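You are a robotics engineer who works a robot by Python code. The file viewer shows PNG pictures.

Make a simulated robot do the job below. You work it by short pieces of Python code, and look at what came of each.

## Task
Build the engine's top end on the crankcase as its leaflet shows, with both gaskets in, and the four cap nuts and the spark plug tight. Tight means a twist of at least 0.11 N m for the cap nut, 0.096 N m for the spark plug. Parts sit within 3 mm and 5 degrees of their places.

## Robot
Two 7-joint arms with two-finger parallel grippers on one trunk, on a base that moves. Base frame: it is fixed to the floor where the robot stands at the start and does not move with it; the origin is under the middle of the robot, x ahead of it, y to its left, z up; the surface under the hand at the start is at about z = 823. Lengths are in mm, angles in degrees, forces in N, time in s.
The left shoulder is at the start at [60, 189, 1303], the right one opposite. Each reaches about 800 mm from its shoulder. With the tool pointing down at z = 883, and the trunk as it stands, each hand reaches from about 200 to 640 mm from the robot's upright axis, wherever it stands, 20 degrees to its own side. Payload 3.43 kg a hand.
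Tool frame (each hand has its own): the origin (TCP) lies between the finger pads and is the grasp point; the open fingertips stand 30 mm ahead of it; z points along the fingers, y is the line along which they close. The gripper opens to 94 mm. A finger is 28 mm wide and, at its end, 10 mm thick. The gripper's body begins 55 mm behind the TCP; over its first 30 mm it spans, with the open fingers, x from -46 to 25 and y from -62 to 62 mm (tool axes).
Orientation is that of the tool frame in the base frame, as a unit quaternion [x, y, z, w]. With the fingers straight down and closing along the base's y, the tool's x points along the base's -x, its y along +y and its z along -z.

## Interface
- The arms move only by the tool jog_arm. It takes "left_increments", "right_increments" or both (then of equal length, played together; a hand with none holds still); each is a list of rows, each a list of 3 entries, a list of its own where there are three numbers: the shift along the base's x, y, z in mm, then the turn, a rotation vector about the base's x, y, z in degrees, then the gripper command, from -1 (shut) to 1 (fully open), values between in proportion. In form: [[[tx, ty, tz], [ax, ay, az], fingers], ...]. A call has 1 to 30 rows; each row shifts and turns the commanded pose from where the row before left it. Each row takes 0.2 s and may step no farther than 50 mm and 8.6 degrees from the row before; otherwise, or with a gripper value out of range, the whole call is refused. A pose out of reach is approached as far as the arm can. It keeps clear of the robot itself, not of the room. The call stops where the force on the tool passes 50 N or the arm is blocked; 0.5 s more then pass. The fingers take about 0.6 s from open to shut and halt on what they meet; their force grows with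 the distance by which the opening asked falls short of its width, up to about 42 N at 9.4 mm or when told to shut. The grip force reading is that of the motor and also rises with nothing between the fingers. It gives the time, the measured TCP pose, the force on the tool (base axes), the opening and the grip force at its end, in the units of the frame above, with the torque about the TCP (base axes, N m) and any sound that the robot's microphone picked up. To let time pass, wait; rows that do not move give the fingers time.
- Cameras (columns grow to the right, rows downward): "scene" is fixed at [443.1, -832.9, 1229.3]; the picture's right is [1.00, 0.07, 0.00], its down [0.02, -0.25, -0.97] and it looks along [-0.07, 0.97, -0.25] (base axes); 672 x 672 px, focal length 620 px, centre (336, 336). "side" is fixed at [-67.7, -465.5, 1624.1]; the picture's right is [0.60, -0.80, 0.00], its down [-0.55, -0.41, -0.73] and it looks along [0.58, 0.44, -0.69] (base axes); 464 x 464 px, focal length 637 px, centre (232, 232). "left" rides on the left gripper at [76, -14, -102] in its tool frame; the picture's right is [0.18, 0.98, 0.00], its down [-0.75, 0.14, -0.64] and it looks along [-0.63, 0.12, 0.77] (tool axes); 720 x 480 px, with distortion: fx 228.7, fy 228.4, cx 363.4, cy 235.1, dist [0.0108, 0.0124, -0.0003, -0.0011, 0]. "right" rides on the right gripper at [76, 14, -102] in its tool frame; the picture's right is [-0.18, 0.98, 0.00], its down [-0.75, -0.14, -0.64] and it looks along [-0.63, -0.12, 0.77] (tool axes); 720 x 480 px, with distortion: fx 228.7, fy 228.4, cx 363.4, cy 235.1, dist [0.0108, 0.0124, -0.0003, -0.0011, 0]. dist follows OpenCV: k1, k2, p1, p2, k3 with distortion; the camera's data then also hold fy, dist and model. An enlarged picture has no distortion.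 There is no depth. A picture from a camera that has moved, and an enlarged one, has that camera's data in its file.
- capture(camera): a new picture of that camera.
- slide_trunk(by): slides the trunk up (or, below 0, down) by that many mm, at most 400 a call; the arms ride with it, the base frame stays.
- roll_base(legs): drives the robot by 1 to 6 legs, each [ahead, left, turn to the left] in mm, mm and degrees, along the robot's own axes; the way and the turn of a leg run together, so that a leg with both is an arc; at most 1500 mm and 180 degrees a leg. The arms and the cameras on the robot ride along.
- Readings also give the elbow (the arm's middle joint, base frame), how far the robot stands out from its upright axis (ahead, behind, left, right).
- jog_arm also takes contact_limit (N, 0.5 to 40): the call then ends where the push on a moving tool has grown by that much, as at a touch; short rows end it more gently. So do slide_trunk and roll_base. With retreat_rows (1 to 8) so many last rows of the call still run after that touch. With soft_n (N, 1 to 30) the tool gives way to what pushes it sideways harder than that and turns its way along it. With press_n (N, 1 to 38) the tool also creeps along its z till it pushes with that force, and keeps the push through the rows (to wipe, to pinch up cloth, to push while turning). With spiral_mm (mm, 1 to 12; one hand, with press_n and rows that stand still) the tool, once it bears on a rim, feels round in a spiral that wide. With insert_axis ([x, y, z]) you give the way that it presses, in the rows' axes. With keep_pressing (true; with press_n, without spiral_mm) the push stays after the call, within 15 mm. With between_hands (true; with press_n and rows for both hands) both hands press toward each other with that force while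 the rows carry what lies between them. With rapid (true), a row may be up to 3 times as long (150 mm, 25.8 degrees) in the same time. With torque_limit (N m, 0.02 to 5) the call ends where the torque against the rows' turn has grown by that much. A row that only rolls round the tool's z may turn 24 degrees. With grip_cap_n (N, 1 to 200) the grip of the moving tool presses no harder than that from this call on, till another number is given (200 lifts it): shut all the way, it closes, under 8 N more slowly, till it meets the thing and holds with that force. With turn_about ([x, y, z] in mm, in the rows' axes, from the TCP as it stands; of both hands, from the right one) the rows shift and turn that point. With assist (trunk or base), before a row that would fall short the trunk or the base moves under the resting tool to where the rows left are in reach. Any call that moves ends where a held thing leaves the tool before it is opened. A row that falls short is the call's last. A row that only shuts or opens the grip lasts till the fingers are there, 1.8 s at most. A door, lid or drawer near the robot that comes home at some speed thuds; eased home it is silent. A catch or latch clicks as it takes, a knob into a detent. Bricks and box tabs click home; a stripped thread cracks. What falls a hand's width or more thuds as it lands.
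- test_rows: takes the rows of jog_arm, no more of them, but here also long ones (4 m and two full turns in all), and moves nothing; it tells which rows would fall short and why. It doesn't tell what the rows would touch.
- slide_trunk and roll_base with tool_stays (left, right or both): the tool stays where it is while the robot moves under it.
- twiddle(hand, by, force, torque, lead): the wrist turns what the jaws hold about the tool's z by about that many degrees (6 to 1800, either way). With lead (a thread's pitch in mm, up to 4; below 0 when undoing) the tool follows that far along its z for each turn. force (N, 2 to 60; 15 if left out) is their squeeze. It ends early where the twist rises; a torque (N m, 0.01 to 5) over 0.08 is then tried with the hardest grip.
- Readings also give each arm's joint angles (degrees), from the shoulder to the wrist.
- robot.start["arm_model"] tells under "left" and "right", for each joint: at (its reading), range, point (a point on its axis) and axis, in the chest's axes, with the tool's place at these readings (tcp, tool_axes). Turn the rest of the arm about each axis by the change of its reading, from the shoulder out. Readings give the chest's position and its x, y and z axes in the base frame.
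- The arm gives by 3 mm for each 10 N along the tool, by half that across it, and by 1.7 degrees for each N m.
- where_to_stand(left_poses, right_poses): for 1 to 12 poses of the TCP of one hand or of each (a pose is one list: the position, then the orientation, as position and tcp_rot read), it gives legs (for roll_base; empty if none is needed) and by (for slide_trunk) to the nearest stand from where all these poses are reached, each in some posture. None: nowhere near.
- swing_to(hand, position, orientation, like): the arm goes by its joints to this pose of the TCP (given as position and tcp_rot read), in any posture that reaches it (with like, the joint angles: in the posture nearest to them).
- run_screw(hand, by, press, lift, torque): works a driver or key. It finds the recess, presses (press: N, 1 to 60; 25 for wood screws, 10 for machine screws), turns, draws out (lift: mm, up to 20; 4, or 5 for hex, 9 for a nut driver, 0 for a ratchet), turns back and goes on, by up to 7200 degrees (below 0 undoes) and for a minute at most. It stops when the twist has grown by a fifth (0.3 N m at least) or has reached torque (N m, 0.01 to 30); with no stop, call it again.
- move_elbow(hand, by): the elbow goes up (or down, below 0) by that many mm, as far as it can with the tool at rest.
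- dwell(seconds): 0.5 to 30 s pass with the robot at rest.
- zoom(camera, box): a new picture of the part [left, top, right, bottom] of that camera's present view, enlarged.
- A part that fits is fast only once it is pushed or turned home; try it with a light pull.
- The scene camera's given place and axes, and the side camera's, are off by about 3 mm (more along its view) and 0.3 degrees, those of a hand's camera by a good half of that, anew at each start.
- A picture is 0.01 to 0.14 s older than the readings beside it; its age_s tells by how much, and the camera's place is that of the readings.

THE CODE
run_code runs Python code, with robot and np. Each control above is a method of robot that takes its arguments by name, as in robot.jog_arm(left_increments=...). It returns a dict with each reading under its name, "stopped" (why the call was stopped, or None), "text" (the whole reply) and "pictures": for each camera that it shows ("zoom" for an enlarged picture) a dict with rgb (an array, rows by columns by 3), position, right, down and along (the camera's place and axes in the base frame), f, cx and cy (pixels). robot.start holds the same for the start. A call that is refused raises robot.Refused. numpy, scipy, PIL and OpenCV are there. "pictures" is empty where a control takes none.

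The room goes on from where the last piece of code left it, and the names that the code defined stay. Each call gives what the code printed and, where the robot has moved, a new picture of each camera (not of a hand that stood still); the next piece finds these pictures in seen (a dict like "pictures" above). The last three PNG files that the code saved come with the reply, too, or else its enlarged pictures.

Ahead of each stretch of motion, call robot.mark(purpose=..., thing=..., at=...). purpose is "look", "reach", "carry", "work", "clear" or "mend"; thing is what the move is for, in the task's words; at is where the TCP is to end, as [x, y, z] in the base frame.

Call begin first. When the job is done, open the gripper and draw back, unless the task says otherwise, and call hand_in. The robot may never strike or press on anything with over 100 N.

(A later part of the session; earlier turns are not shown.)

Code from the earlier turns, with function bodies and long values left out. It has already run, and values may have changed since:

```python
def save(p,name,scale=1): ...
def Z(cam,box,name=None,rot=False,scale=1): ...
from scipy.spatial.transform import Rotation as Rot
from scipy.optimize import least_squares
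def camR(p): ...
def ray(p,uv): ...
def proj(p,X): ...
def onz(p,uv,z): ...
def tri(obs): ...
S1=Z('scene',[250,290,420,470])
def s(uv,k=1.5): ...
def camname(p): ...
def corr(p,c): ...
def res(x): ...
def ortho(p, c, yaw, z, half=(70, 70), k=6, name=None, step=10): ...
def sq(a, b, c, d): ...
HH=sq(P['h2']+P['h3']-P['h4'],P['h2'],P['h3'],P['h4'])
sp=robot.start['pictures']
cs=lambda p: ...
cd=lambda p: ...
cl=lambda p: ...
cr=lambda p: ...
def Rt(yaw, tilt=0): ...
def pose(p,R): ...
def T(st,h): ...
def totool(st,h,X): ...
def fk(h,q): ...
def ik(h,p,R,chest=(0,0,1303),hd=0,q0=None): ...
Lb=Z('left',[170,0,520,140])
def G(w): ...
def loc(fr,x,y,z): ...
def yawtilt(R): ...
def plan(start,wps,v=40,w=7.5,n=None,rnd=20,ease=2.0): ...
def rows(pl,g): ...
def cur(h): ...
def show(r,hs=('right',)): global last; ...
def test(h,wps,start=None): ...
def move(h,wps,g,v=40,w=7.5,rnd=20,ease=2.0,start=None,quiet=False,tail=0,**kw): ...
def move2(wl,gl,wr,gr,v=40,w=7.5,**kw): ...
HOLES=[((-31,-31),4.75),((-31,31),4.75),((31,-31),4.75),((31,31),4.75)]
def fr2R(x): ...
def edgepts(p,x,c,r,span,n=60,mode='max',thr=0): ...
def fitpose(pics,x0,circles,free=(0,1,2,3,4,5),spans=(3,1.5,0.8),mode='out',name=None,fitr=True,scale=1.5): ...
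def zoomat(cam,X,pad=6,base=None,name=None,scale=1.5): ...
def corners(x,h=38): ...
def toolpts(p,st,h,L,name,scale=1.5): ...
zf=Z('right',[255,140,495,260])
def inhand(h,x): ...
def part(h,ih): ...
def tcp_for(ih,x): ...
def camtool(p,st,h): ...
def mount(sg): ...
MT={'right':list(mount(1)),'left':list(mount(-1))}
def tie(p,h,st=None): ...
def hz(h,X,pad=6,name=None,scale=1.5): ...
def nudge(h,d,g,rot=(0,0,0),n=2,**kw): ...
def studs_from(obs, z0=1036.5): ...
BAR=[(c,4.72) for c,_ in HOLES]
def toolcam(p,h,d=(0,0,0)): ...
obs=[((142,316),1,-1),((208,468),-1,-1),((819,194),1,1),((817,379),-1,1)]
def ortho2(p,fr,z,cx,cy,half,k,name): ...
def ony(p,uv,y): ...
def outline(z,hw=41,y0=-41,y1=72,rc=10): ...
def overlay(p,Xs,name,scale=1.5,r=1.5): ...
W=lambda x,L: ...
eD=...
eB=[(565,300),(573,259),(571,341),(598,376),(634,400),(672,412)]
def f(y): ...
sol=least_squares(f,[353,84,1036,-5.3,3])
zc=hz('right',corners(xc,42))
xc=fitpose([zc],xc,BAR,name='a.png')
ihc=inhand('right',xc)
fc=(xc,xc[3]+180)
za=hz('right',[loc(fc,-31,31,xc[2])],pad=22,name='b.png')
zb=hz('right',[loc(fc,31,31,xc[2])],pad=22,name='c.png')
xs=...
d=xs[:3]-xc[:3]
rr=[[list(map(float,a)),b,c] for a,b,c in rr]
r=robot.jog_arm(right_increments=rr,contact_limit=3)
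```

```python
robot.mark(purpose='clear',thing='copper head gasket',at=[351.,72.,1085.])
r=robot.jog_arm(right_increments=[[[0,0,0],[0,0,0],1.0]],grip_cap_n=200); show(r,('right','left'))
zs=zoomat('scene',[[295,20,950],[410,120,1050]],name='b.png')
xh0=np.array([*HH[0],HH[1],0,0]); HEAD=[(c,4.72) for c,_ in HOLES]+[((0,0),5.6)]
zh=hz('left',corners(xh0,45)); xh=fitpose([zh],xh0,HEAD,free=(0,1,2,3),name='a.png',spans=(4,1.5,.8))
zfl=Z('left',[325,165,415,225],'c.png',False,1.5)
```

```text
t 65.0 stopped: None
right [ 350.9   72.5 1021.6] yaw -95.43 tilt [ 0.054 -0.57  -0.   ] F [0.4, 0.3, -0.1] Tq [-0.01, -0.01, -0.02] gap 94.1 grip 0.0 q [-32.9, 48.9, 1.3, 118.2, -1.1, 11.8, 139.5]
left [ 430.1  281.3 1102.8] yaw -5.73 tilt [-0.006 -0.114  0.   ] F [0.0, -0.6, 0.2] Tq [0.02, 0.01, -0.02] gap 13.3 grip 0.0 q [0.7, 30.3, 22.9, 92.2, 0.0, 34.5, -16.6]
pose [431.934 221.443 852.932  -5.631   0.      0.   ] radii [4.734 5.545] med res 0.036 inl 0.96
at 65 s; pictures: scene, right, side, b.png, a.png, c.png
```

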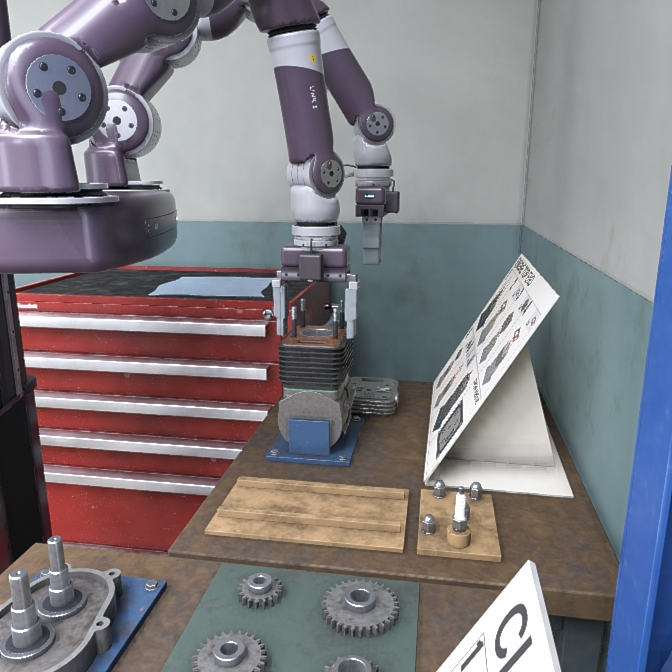

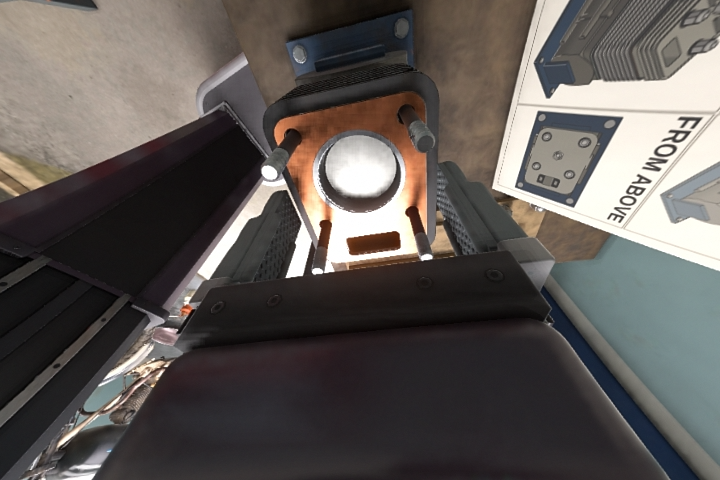

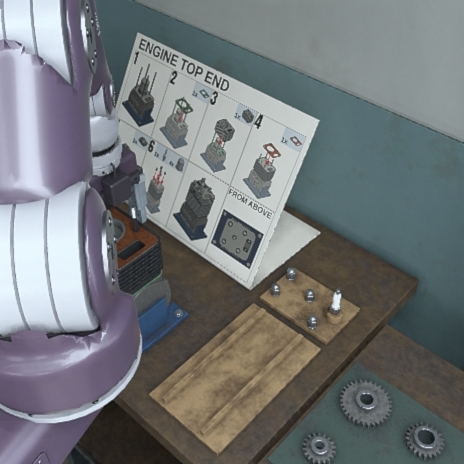

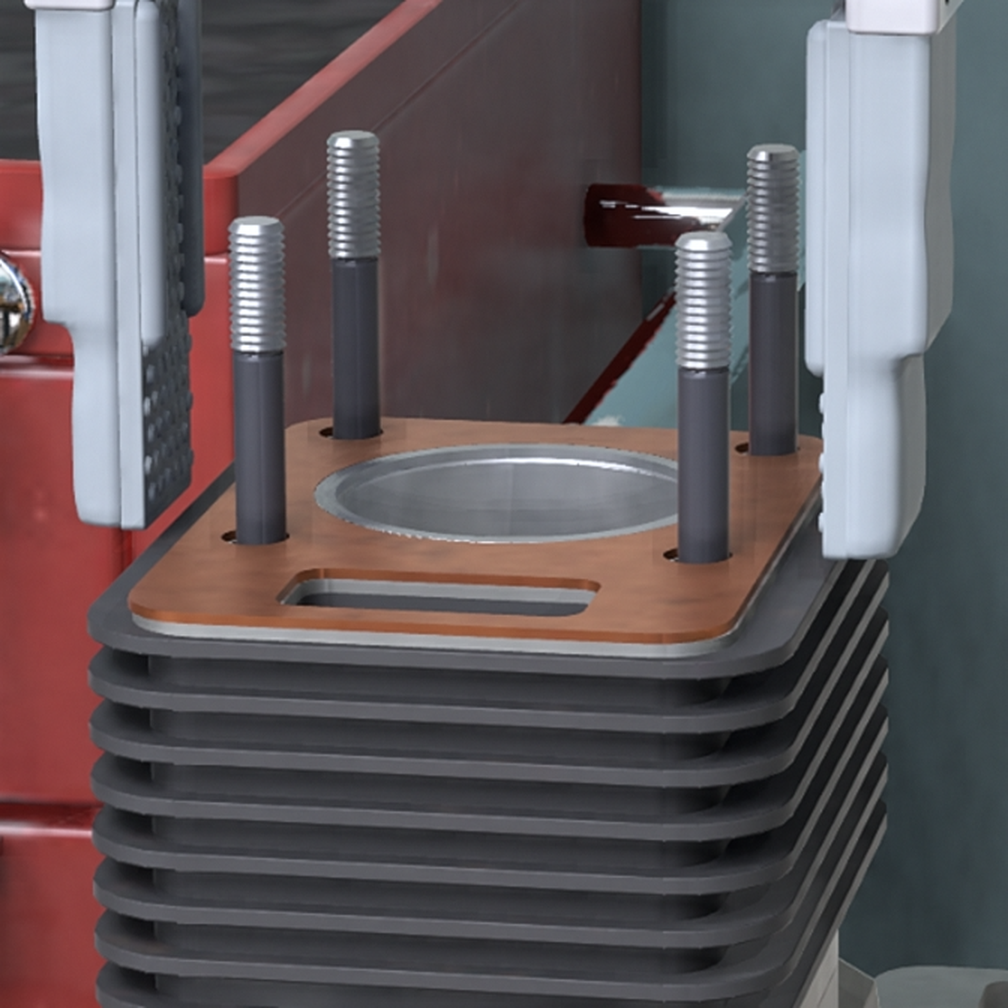

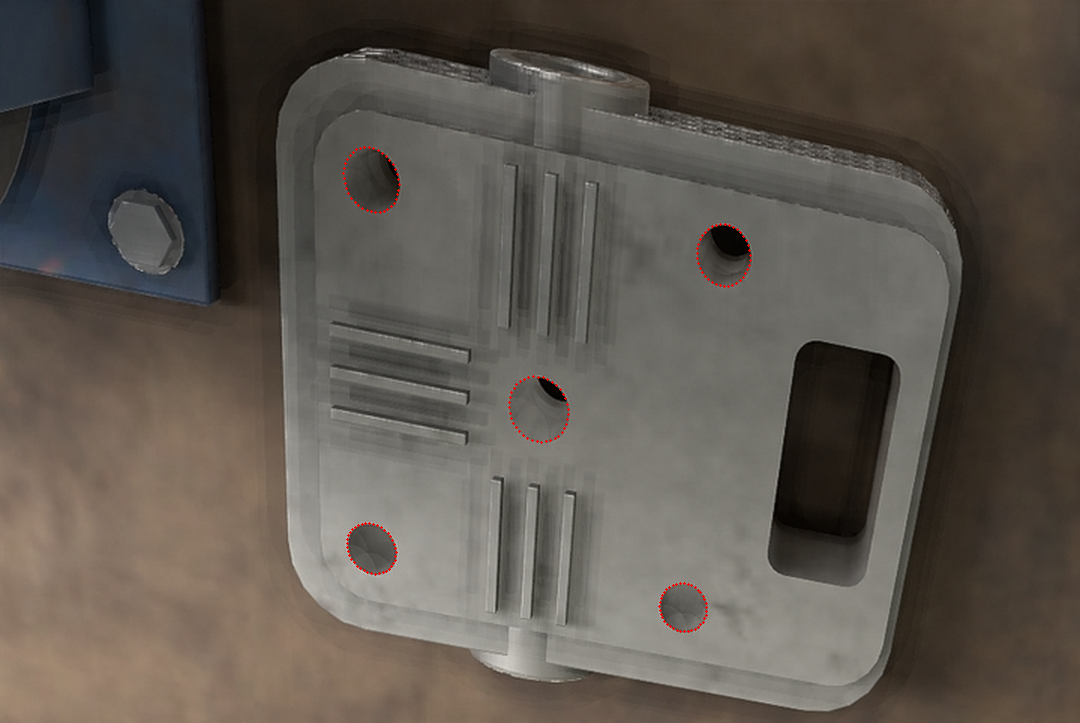

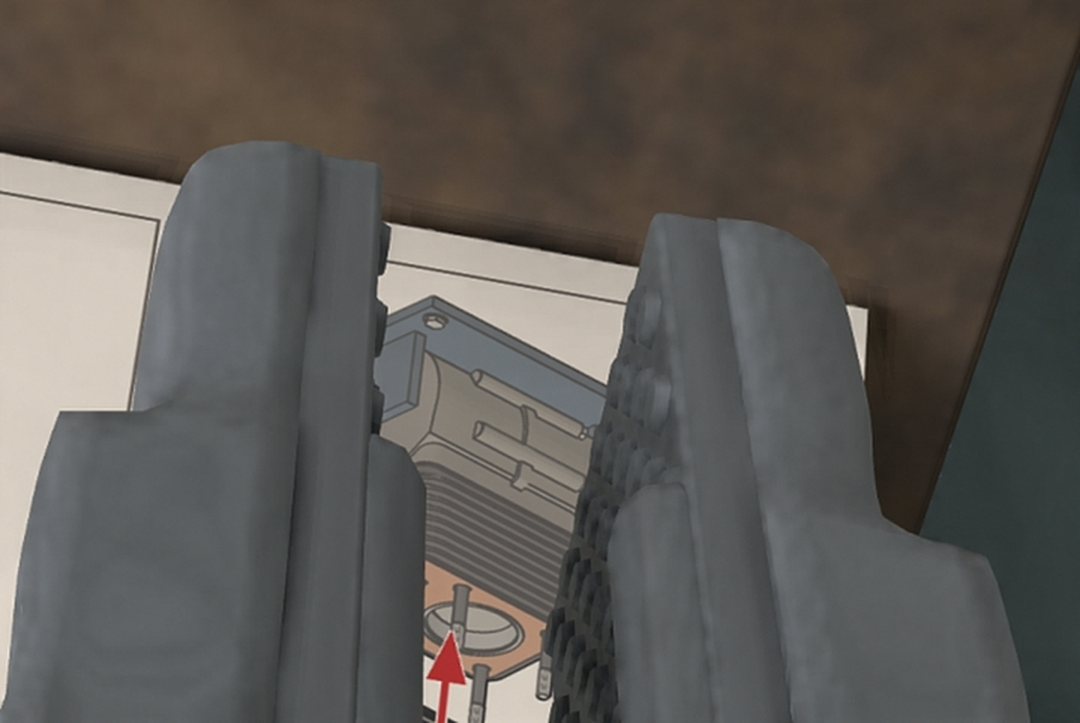

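```python
sr=Z('right',[195,245,525,335],'a.png',False,1.5); sl=Z('left',[205,250,535,340],'b.png',False,1.5)
_=ortho(zh,xh,xh[3],xh[2],(60,80),name='c.png')
```

```text
at 65 s; pictures: a.png, b.png, c.png
```

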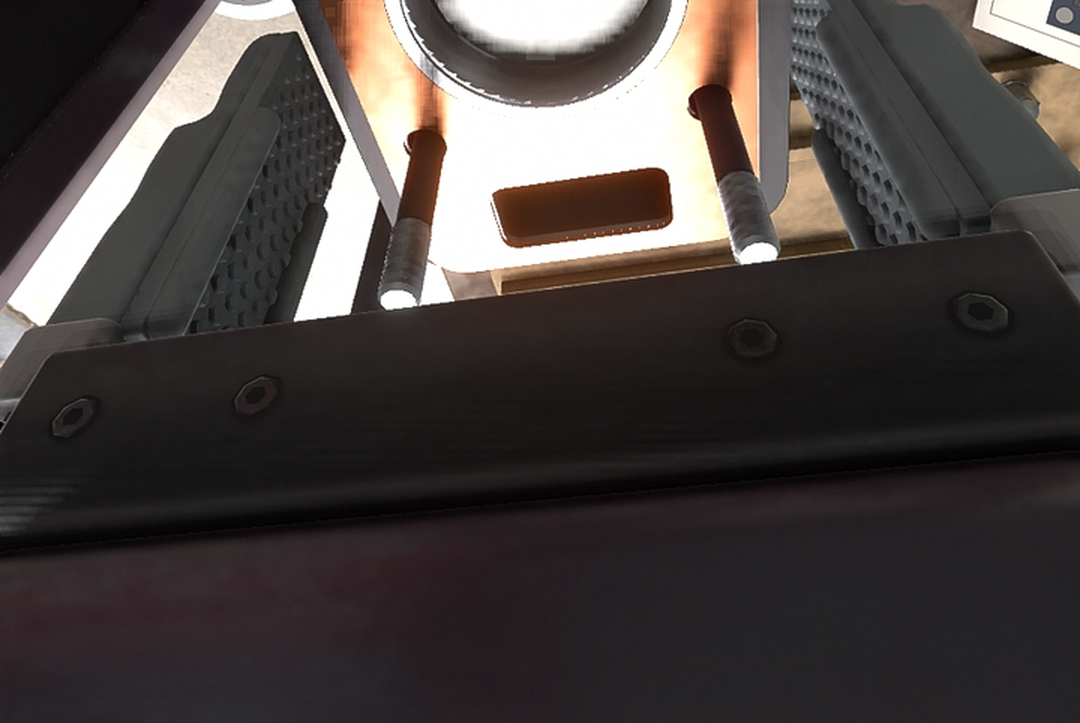

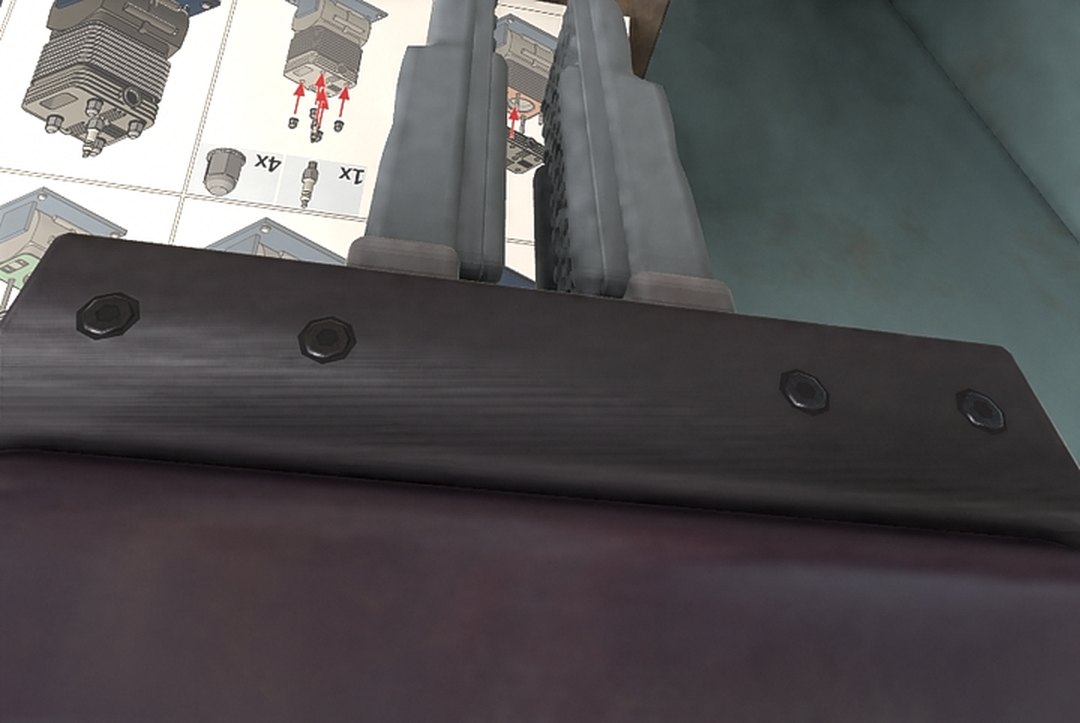

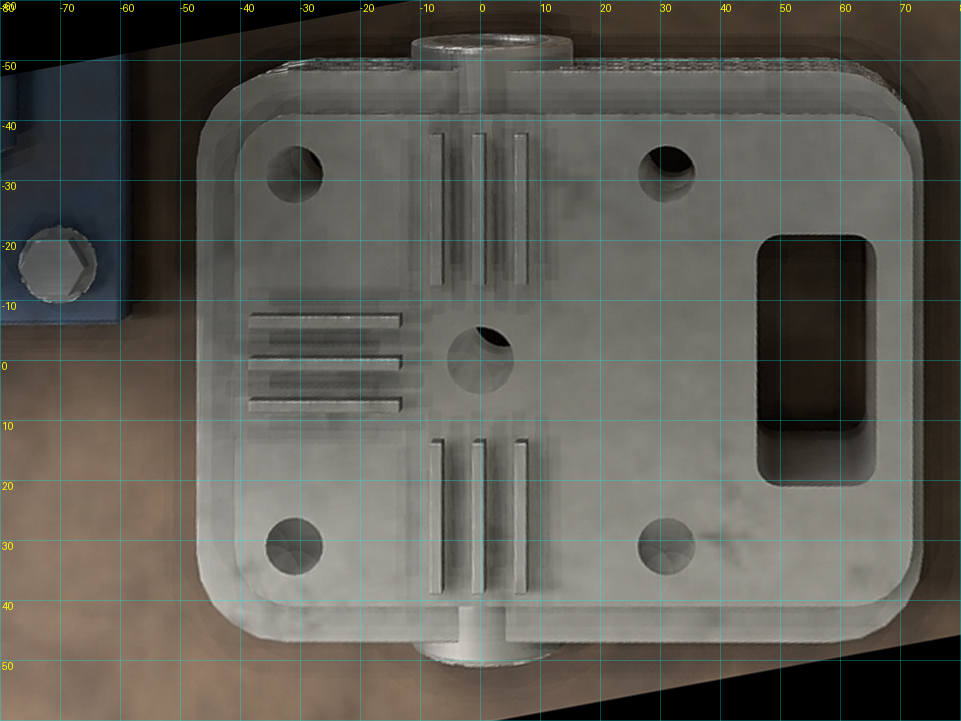

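```python
oR=[((74,417),-1,0),((256,395),-1,1),((753,338),1,1),((980,312),1,0)]; oL=[((108,315),-1,0),((327,339),-1,1),((805,391),1,1),((982,411),1,0)]
def tc(p,h,y):
    q=dict(p); q['position']=MT[h][0]+y[:3]; q['right'],q['down'],q['along']=Rot.from_rotvec(np.radians(y[3:6])).apply(MT[h][1]); return q
def f(y):
    r=[]; a=y[:6]; b=y[6:12]; xs_,zs_,y0,y1,hw,e=y[12:]
    for uv,sg,k in oR: r+=list((proj(tc(sr,'right',a),[xs_,sg*(y0,y1)[k],zs_])[0]-s(uv))/.7)
    for uv,sg,k in oL: r+=list((proj(tc(sl,'left',b),[xs_,sg*(y0,y1)[k],zs_])[0]-s(uv))/.7)
    for uv,sx,sy in obs: r+=list((proj(tc(zf,'right',a),[sx*hw,sy*(46.95+e),30])[0]-s(uv))/1.3)
    for uv,sy in [((380,162),-1),((654,212),1)]: r+=list((proj(tc(zfl,'left',b),[hw,sy*(6.65+e),30])[0]-s(uv))/3)
    return np.r_[r,a[:3]/[1,.2,1],a[3:]/.1,b[:3]/1.7,b[3:]/.2,(hw-14)/.4,(e-.4)/.4]
sol=least_squares(f,np.r_[np.zeros(12),22,-62,39,22,14,.4]); print(sol.x,np.abs(sol.fun).max())
yb=sol.x[6:12]; ya=sol.x[:6]
```

```text
[  0.062  -0.127  -0.394  -0.022   0.045   0.027   2.76   -1.44   -0.22   -0.14   -0.071   0.037  24.152 -62.711  39.391  21.656  14.132   0.572] 1.6235535790759748
at 65 s; pictures: none, as the robot has not moved
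```

```python
MT['left']=[MT['left'][0]+yb[:3],Rot.from_rotvec(np.radians(yb[3:])).apply(MT['left'][1])]
zh=tie(zh,'left'); xh=fitpose([zh],xh,HEAD,free=(0,1,2,3),spans=(4,1.5,.8))
Rh=Rt(xh[3]); ph=loc((xh,xh[3]),0,70,xh[2]-21+30); print(ph)
p0,R0=cur('right')
wr=[(p0+[0,0,62],R0),(p0+[45,-110,62],Rt(-70)),(np.array([500,-186,950.]),Rt(0))]
wl=[(ph+[0,0,42],Rh)]
n=len(plan(cur('right'),wr,36,7.5,rnd=10)); print(n)
a=rows(plan(cur('left'),wl,n=n),G(16)); b=rows(plan(cur('right'),wr,36,7.5,rnd=10),[1.0 if i<5 else G(26) for i in range(n)])
print(np.cumsum([q[0] for q in b],0)[:6]); t=robot.test_rows(left_increments=a,right_increments=b)['text']; print(t)
robot.mark(purpose='reach',thing='cylinder head',at=[float(v) for v in ph])
r=robot.jog_arm(left_increments=a,right_increments=b); show(r,('left','right'))
zh=hz('left',corners(xh,45)); xh=fitpose([zh],xh,HEAD,name='a.png')
```

```text
pose [429.527 221.053 853.15   -5.691   0.      0.   ] radii [4.736 5.544] med res 0.037 inl 0.96
[436.467 290.708 862.15 ]
17
[[   0.       0.       8.668]
 [   0.003   -0.008   34.663]
 [   3.206   -7.837   60.647]
 [  15.487  -37.857   62.   ]
 [  28.266  -69.096   62.   ]
 [  41.003 -100.001   61.711]]
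every row is in reach
t 69.0 stopped: None
left [434.6 288.2 904.4] yaw -5.73 tilt [ 0.  0. -0.] F [0.3, 0.5, 0.6] Tq [-0.01, 0.05, 0.01] gap 16.1 grip 0.1 q [1.8, 60.3, 27.8, 73.3, 0.2, 18.5, -17.9]
right [ 500.1 -188.6  950.3] yaw -0.11 tilt [-0.114  0.344 -0.   ] F [0.0, -0.3, 0.4] Tq [0.0, 0.0, 0.0] gap 25.5 grip 0.1 q [12.9, 63.5, 3.2, 97.7, 0.1, 15.7, -2.9]
pose [431.453 221.034 851.388  -4.136  -0.509  -0.615] radii [6.517 7.002] med res 0.077 inl 0.69
at 69 s; pictures: scene, right, left, side, a.png
```

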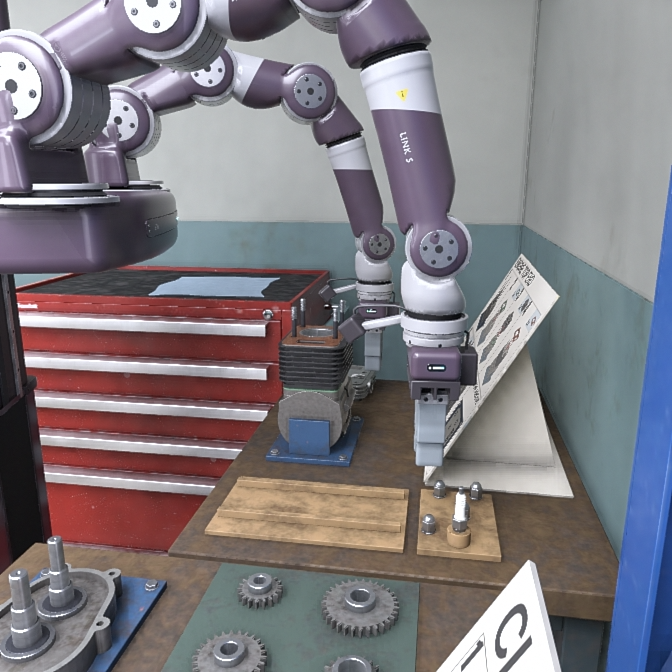

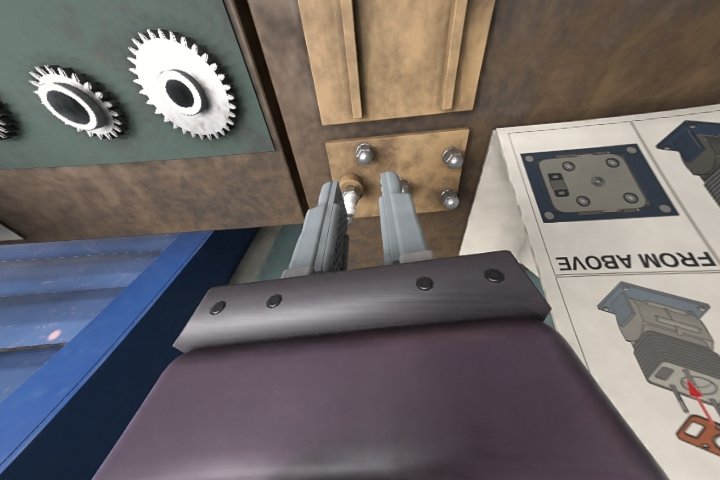

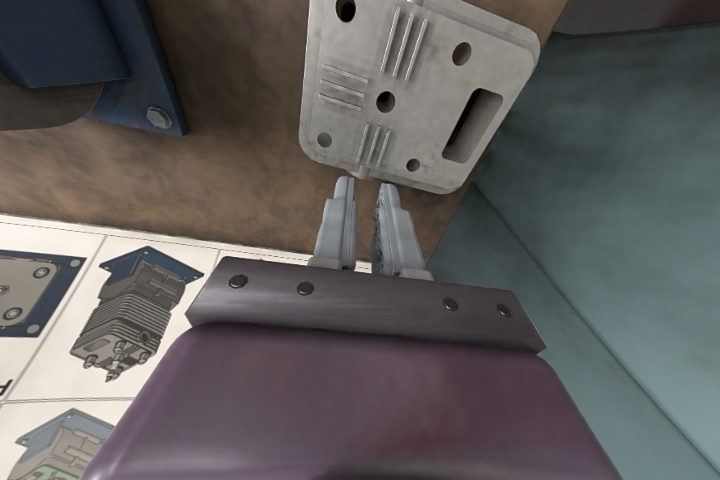

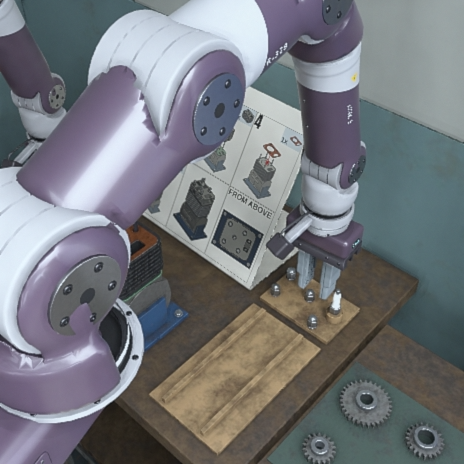

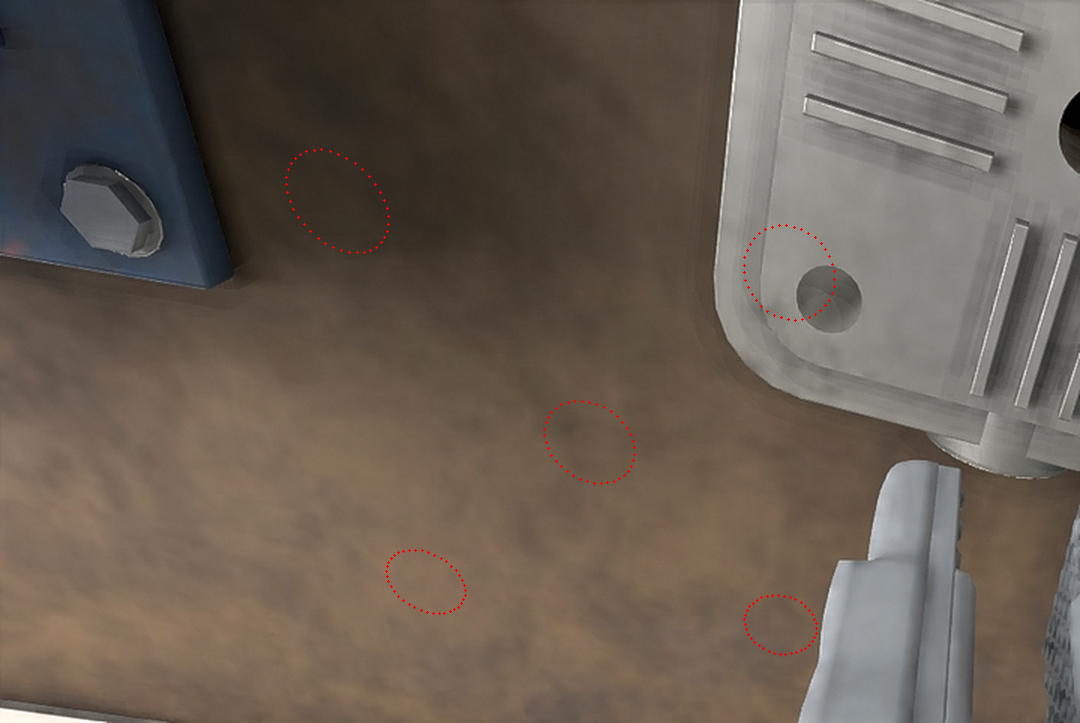

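```python
print(r['text'])
b=tie(robot.capture(camera='left')['pictures']['left'],'left')
hp=[onz(b,uv,853) for uv in [(346,11),(461,53),(324,139),(413,164)]]; print(hp); q=sq(*hp); print(q)
xh=np.array([*q[0],q[1],0,0]); zh=hz('left',corners(xh,50)); xh=fitpose([zh],xh,HEAD,name='a.png')
Z('scene',[260,290,440,470],'b.png',False,1.5);
print('table far corner',onz(cl(Lb),s((1053,403)),821))
```

```text
time_s: 69.0
left_position: [434.6, 288.2, 904.4]
left_tcp_rot: [0.05, 0.999, 0.0, 0.0]
left_wrist_force: [0.3, 0.5, 0.6]
left_ft_torque: [-0.01, 0.05, 0.01]
left_finger_gap: 16.1
left_finger_force: 0.1
left_joint angles: [1.8, 60.3, 27.8, 73.3, 0.2, 18.5, -17.9]
left_elbow: [317.4, 264.7, 1353.6]
right_position: [500.1, -188.6, 950.3]
right_tcp_rot: [0.001, 1.0, 0.001, -0.003]
right_wrist_force: [0.0, -0.3, 0.4]
right_ft_torque: [0.0, 0.0, 0.0]
right_finger_gap: 25.5
right_finger_force: 0.1
right_joint angles: [12.9, 63.5, 3.2, 97.7, 0.1, 15.7, -2.9]
right_elbow: [390.9, -182.4, 1407.5]
left joints allow a turn about the tool's z of: [150.0, -190.0]
right joints allow a turn about the tool's z of: [170.0, -170.0]
trunk travel left (down, up): [-878.0, 112.0]
robot x, y, heading: [0.8, 2.8, 10.2]
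stands out: [528.0, 253.0, 256.0, 332.0]
chest position: [3.4, 7.2, 1305.2]
chest axes: [[0.9844, 0.176, -0.0024], [-0.176, 0.9844, 0.0003], [0.0024, 0.0001, 1.0]]
stops so far: 1
[array([345.262, 272.051, 853.   ]), array([355.609, 332.234, 853.   ]), array([404.528, 259.706, 853.   ]), array([416.163, 320.841, 853.   ])]
(array([380.39 , 296.208, 853.   ]), np.float64(-10.738116931221699), np.float64(61.07382956553818), np.float64(61.646409654325936))
pose [380.616 296.355 852.938 -10.893   0.083   0.055] radii [4.753 5.557] med res 0.024 inl 0.99
table far corner [271.507 395.39  821.   ]
at 69 s; pictures: a.png, b.png
```

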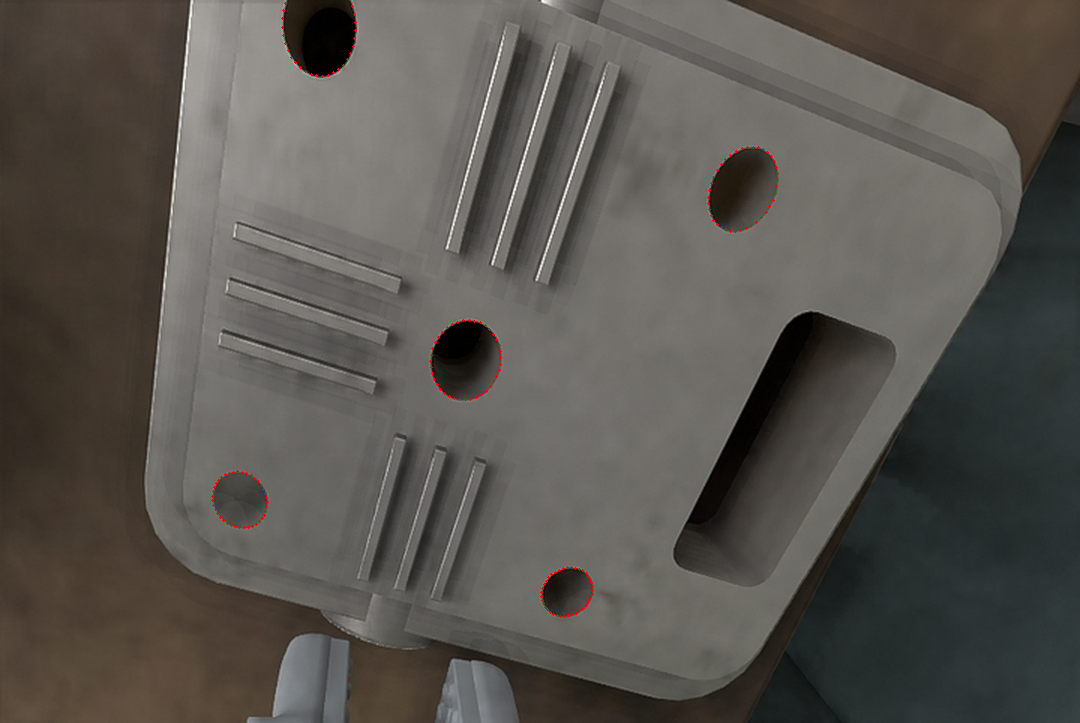

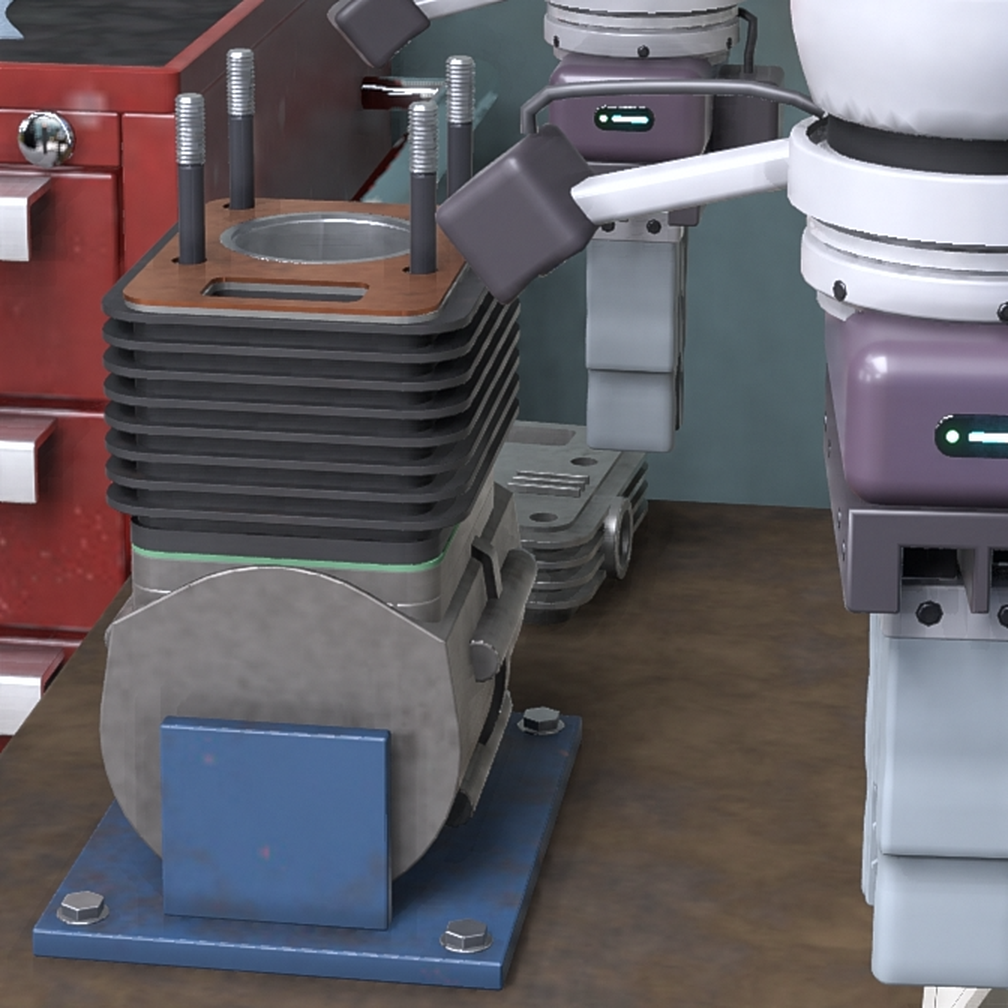

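```python
l0=cl(sp['left'])
print('cab top corner',tri([(cs(S1),s((266,70))),(l0,(579,141))]))
print('handle post',tri([(cs(S1),s((450,95))),(l0,(691,181))]), tri([(cs(S1),s((312,245))),(l0,(572,145))]))
print('handle end',tri([(cs(S1),s((420,258))),(l0,(543,160))]))
Rh=Rt(xh[3]); ph=loc((xh,xh[3]),0,70,xh[2]-21+30); print(ph)
print(ik('left',ph,Rh,(3,7,1305),10.15))
```

```text
cab top corner (array([263.555, 432.116, 966.713]), array([1.742, 1.742]))
handle post (array([308.142, 793.877, 886.036]), array([6.262, 6.262])) (array([278.177, 497.524, 885.822]), array([5.378, 5.378]))
handle end (array([319.56 , 463.324, 888.098]), array([0.244, 0.244]))
[393.845 365.093 861.938]
(array([ 13.655,  71.705,  16.937,  79.551,  -0.131,  11.842, -34.574]), np.float64(0.0004292876864064946))
at 69 s; pictures: none, as the robot has not moved
```

```python
robot.mark(purpose='reach',thing='cylinder head',at=[float(v) for v in ph])
r=move('left',[(ph+[0,0,36],Rh)],G(16),v=25,ease=1.5)
zh=hz('left',corners(xh,50)); xh=fitpose([zh],xh,HEAD,name='a.png',spans=(4,1.5,.8)); print(inhand('left',xh)[0])
```

```text
t 70.8 stopped: None
left [394.9 367.1 896.7] yaw -10.91 tilt [-0.092  0.239 -0.   ] F [0.0, -0.2, 0.0] Tq [0.0, 0.01, 0.02] gap 16.1 grip 0.2 q [13.8, 59.4, 29.7, 75.1, -0.1, 15.7, -34.8]
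pose [381.425 297.744 850.975 -10.948   0.111   0.161] radii [4.731 5.562] med res 0.035 inl 0.97
[ -0.083 -70.727  45.611]
at 71 s; pictures: scene, left, side, a.png
```

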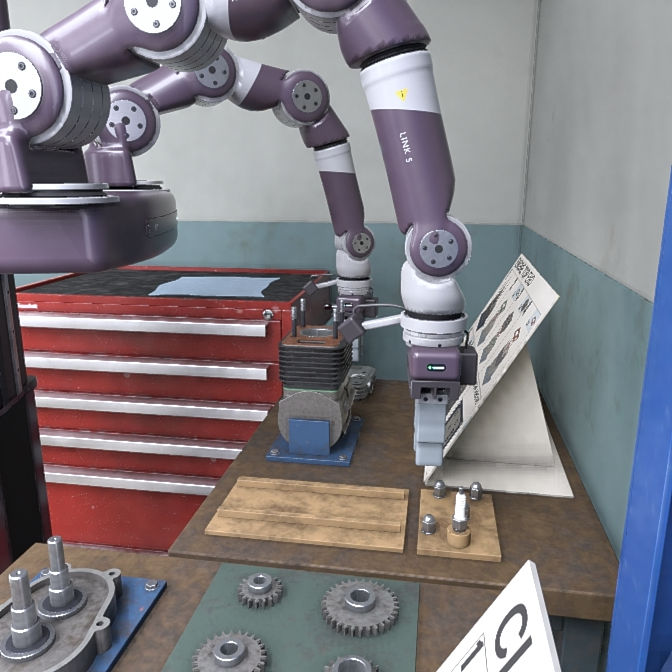

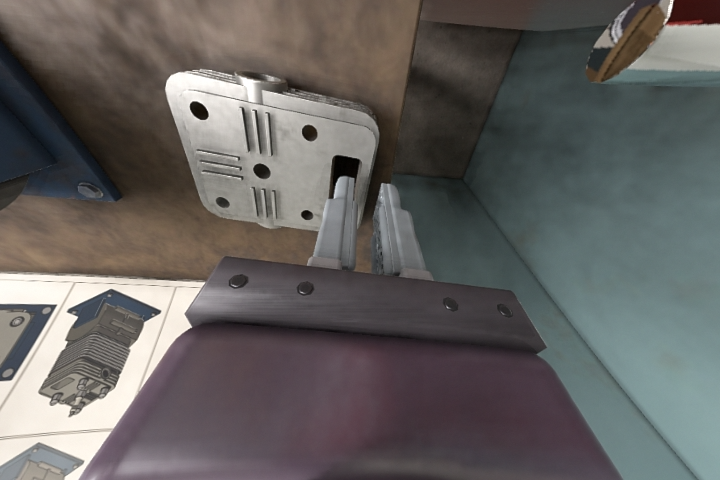

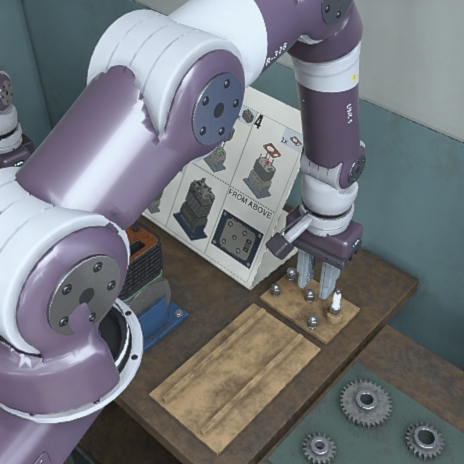

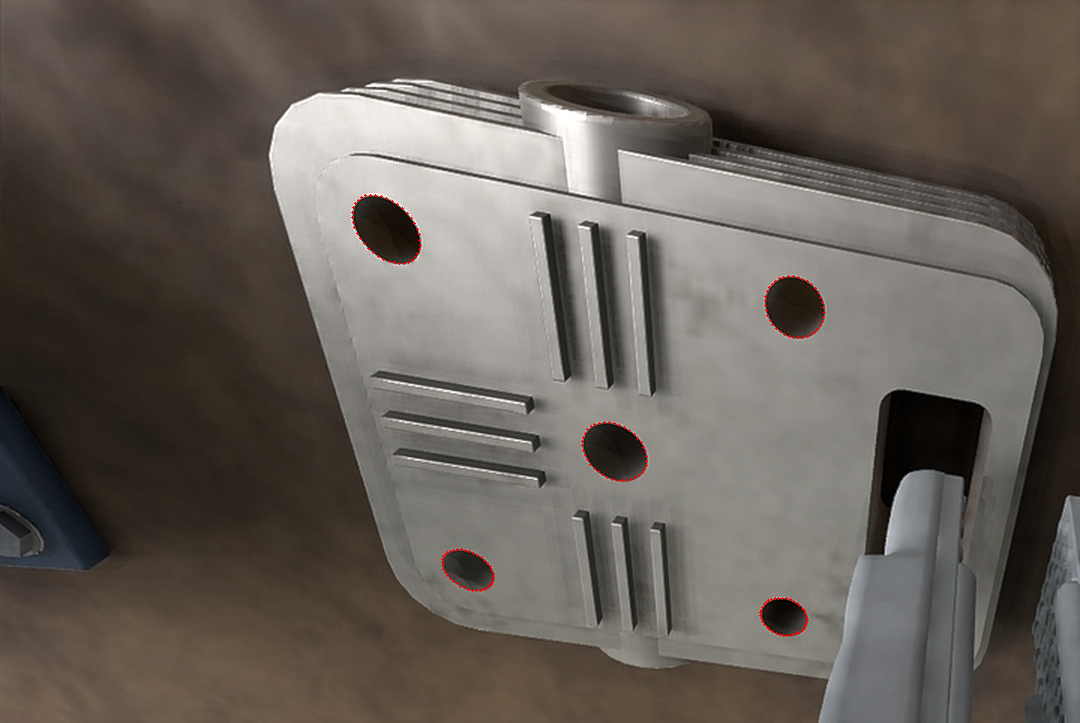

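```python
Rh=Rt(xh[3]); ph=loc((xh,xh[3]),0,70,xh[2]-22+30)
r=move('left',[(np.r_[ph[:2],ph[2]+28],Rh),(ph,Rh)],G(16),v=8,ease=1.0,rnd=3,contact_limit=5)
assert not r['stopped']
r=robot.jog_arm(left_increments=[[[0,0,0],[0,0,0],-1]],grip_cap_n=200); show(r,('left',))
zh=hz('left',corners(xh,50)); xh=fitpose([zh],xh,HEAD,spans=(4,1.5,.8)); ihh=inhand('left',xh); print(ihh[0])
assert 3<r['left_finger_gap']<10
robot.mark(purpose='carry',thing='cylinder head onto the studs',at=[347.,15.,1030.])
p0,R0=cur('left')
r=move('left',[(p0+[0,-2,25],R0)],-1,v=10,ease=1.5,tail=2)
xh=part('left',ihh); zh=hz('left',corners(xh,50)); xh=fitpose([zh],xh,HEAD,spans=(4,1.5,.8),name='a.png'); ihh=inhand('left',xh); print(ihh[0])
```

```text
t 72.8 stopped: None
left [394.8 366.1 859.2] yaw -10.90 tilt [-0.092  0.239 -0.   ] F [1.0, 0.6, -0.4] Tq [0.02, 0.01, -0.02] gap 16.1 grip 0.0 q [13.6, 66.7, 29.1, 69.6, -0.3, 14.6, -34.3]
t 73.4 stopped: None
left [394.5 366.4 859.3] yaw -10.91 tilt [-0.136 -0.217  0.   ] F [0.7, 1.5, 0.4] Tq [0.13, 0.27, 0.02] gap 7.6 grip 42.1 q [13.7, 66.4, 29.3, 69.8, 0.2, 14.1, -35.0]
pose [381.425 297.654 851.768 -10.883   0.079  -0.064] radii [4.741 5.555] med res 0.032 inl 0.94
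[ -0.142 -69.996   7.366]
t 75.8 stopped: None
left [395.2 363.1 884. ] yaw -11.02 tilt [-0.114  0.011 -0.   ] F [-0.7, -1.0, -8.5] Tq [0.51, -0.12, 0.0] gap 7.6 grip 41.8 q [13.3, 61.4, 30.0, 73.8, 0.2, 14.6, -34.6]
pose [381.998 294.336 876.049 -10.953   0.434   0.203] radii [4.739 5.557] med res 0.035 inl 0.92
[ -0.189 -70.035   7.812]
at 76 s; pictures: scene, left, side, a.png
```

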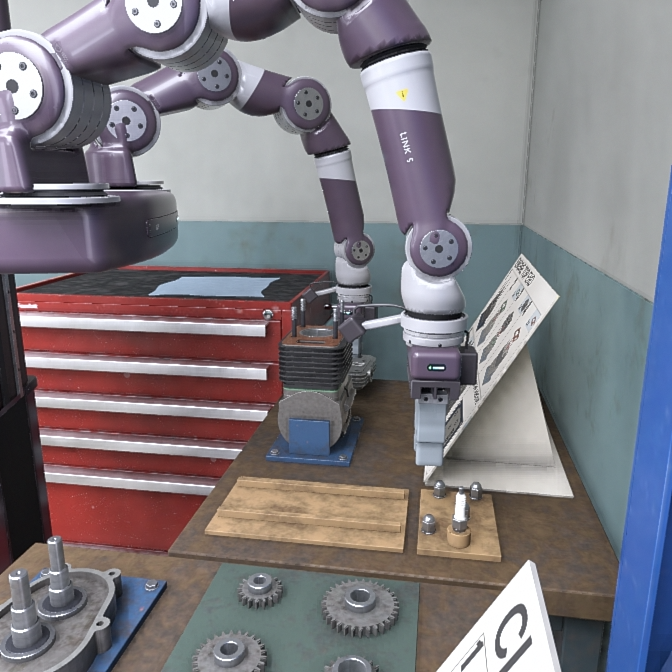

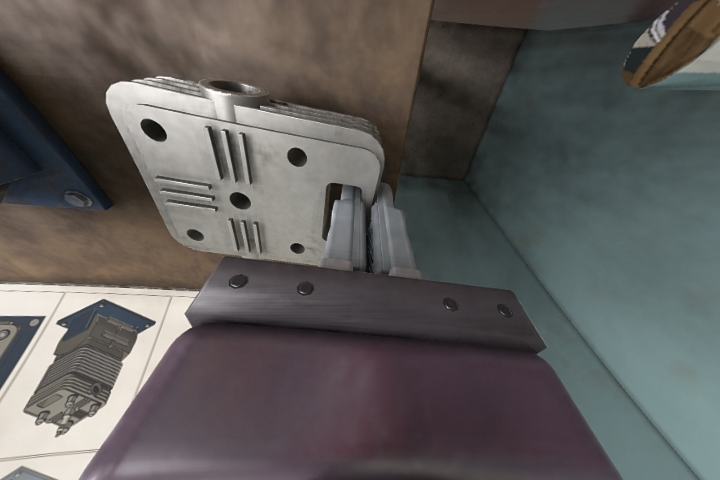

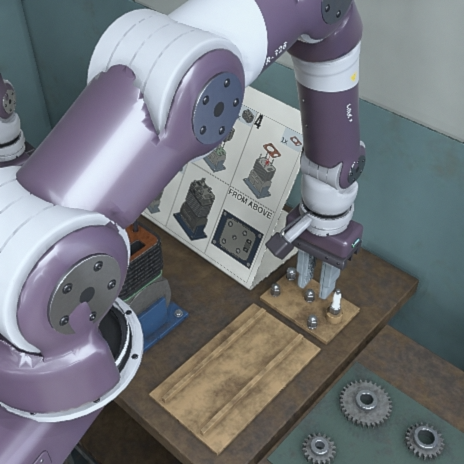

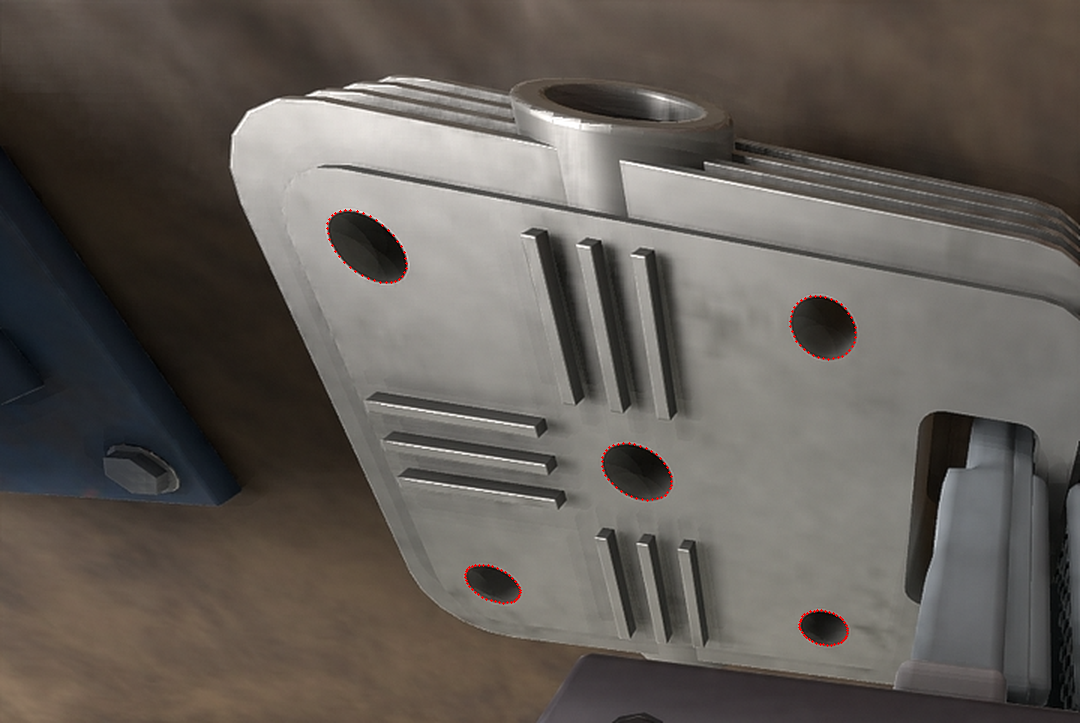

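```python
STc=np.array([353.3,84.2,1036.0,-5.33])
tgt=tcp_for(ihh,[STc[0],STc[1],STc[2]+32+11,STc[3]-180,0,0]); print(tgt[0],yawtilt(tgt[1]))
wps=[(np.array([394,345,1000.]),Rt(-35)),(np.array([390,250,1100.]),Rt(-90)),(np.array([360,80,1102.]),Rt(-158)),(tgt[0],tgt[1])]
pl=plan(cur('left'),wps,v=26,w=7.5,rnd=16,ease=3.5); print(len(pl)); rr=rows(pl,-1)
t=robot.test_rows(left_increments=rr)['text']; print(t)
if 'every row' in t and len(rr)<=30:
    r=robot.jog_arm(left_increments=rr); show(r,('left',))
    xh=part('left',ihh); zh=hz('left',corners(xh,50)); xh=fitpose([zh],xh,HEAD,spans=(4,1.5,.8)); ihh=inhand('left',xh); print(ihh[0])
    fr=(STc,STc[3])
    zc=hz('left',[loc(fr,31,-40,989),loc(fr,31,40,989),loc(fr,48,60,1050),loc(fr,48,-80,1050),loc(fr,60,0,930)],name='a.png')
    zs=zoomat('scene',[[295,20,970],[410,120,1090]],name='b.png')
```

```text
[ 346.921   14.413 1086.42 ] (np.float64(174.6008356454758), array([ 0.32 , -0.193, -0.001]))
29
every row is in reach
t 82.1 stopped: None
left [ 348.2   12.8 1087.7] yaw 174.73 tilt [-0.13  -0.338  0.   ] F [0.4, 0.0, -8.7] Tq [-0.47, 0.05, -0.04] gap 7.6 grip 42.1 q [-40.7, 24.3, 29.9, 97.7, 0.5, 28.2, -155.2]
pose [ 354.351   82.563 1079.696  174.842    0.473   -0.149] radii [4.735 5.569] med res 0.034 inl 0.91
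[ -0.24  -70.051   7.846]
at 82 s; pictures: scene, left, side, a.png, b.png
```

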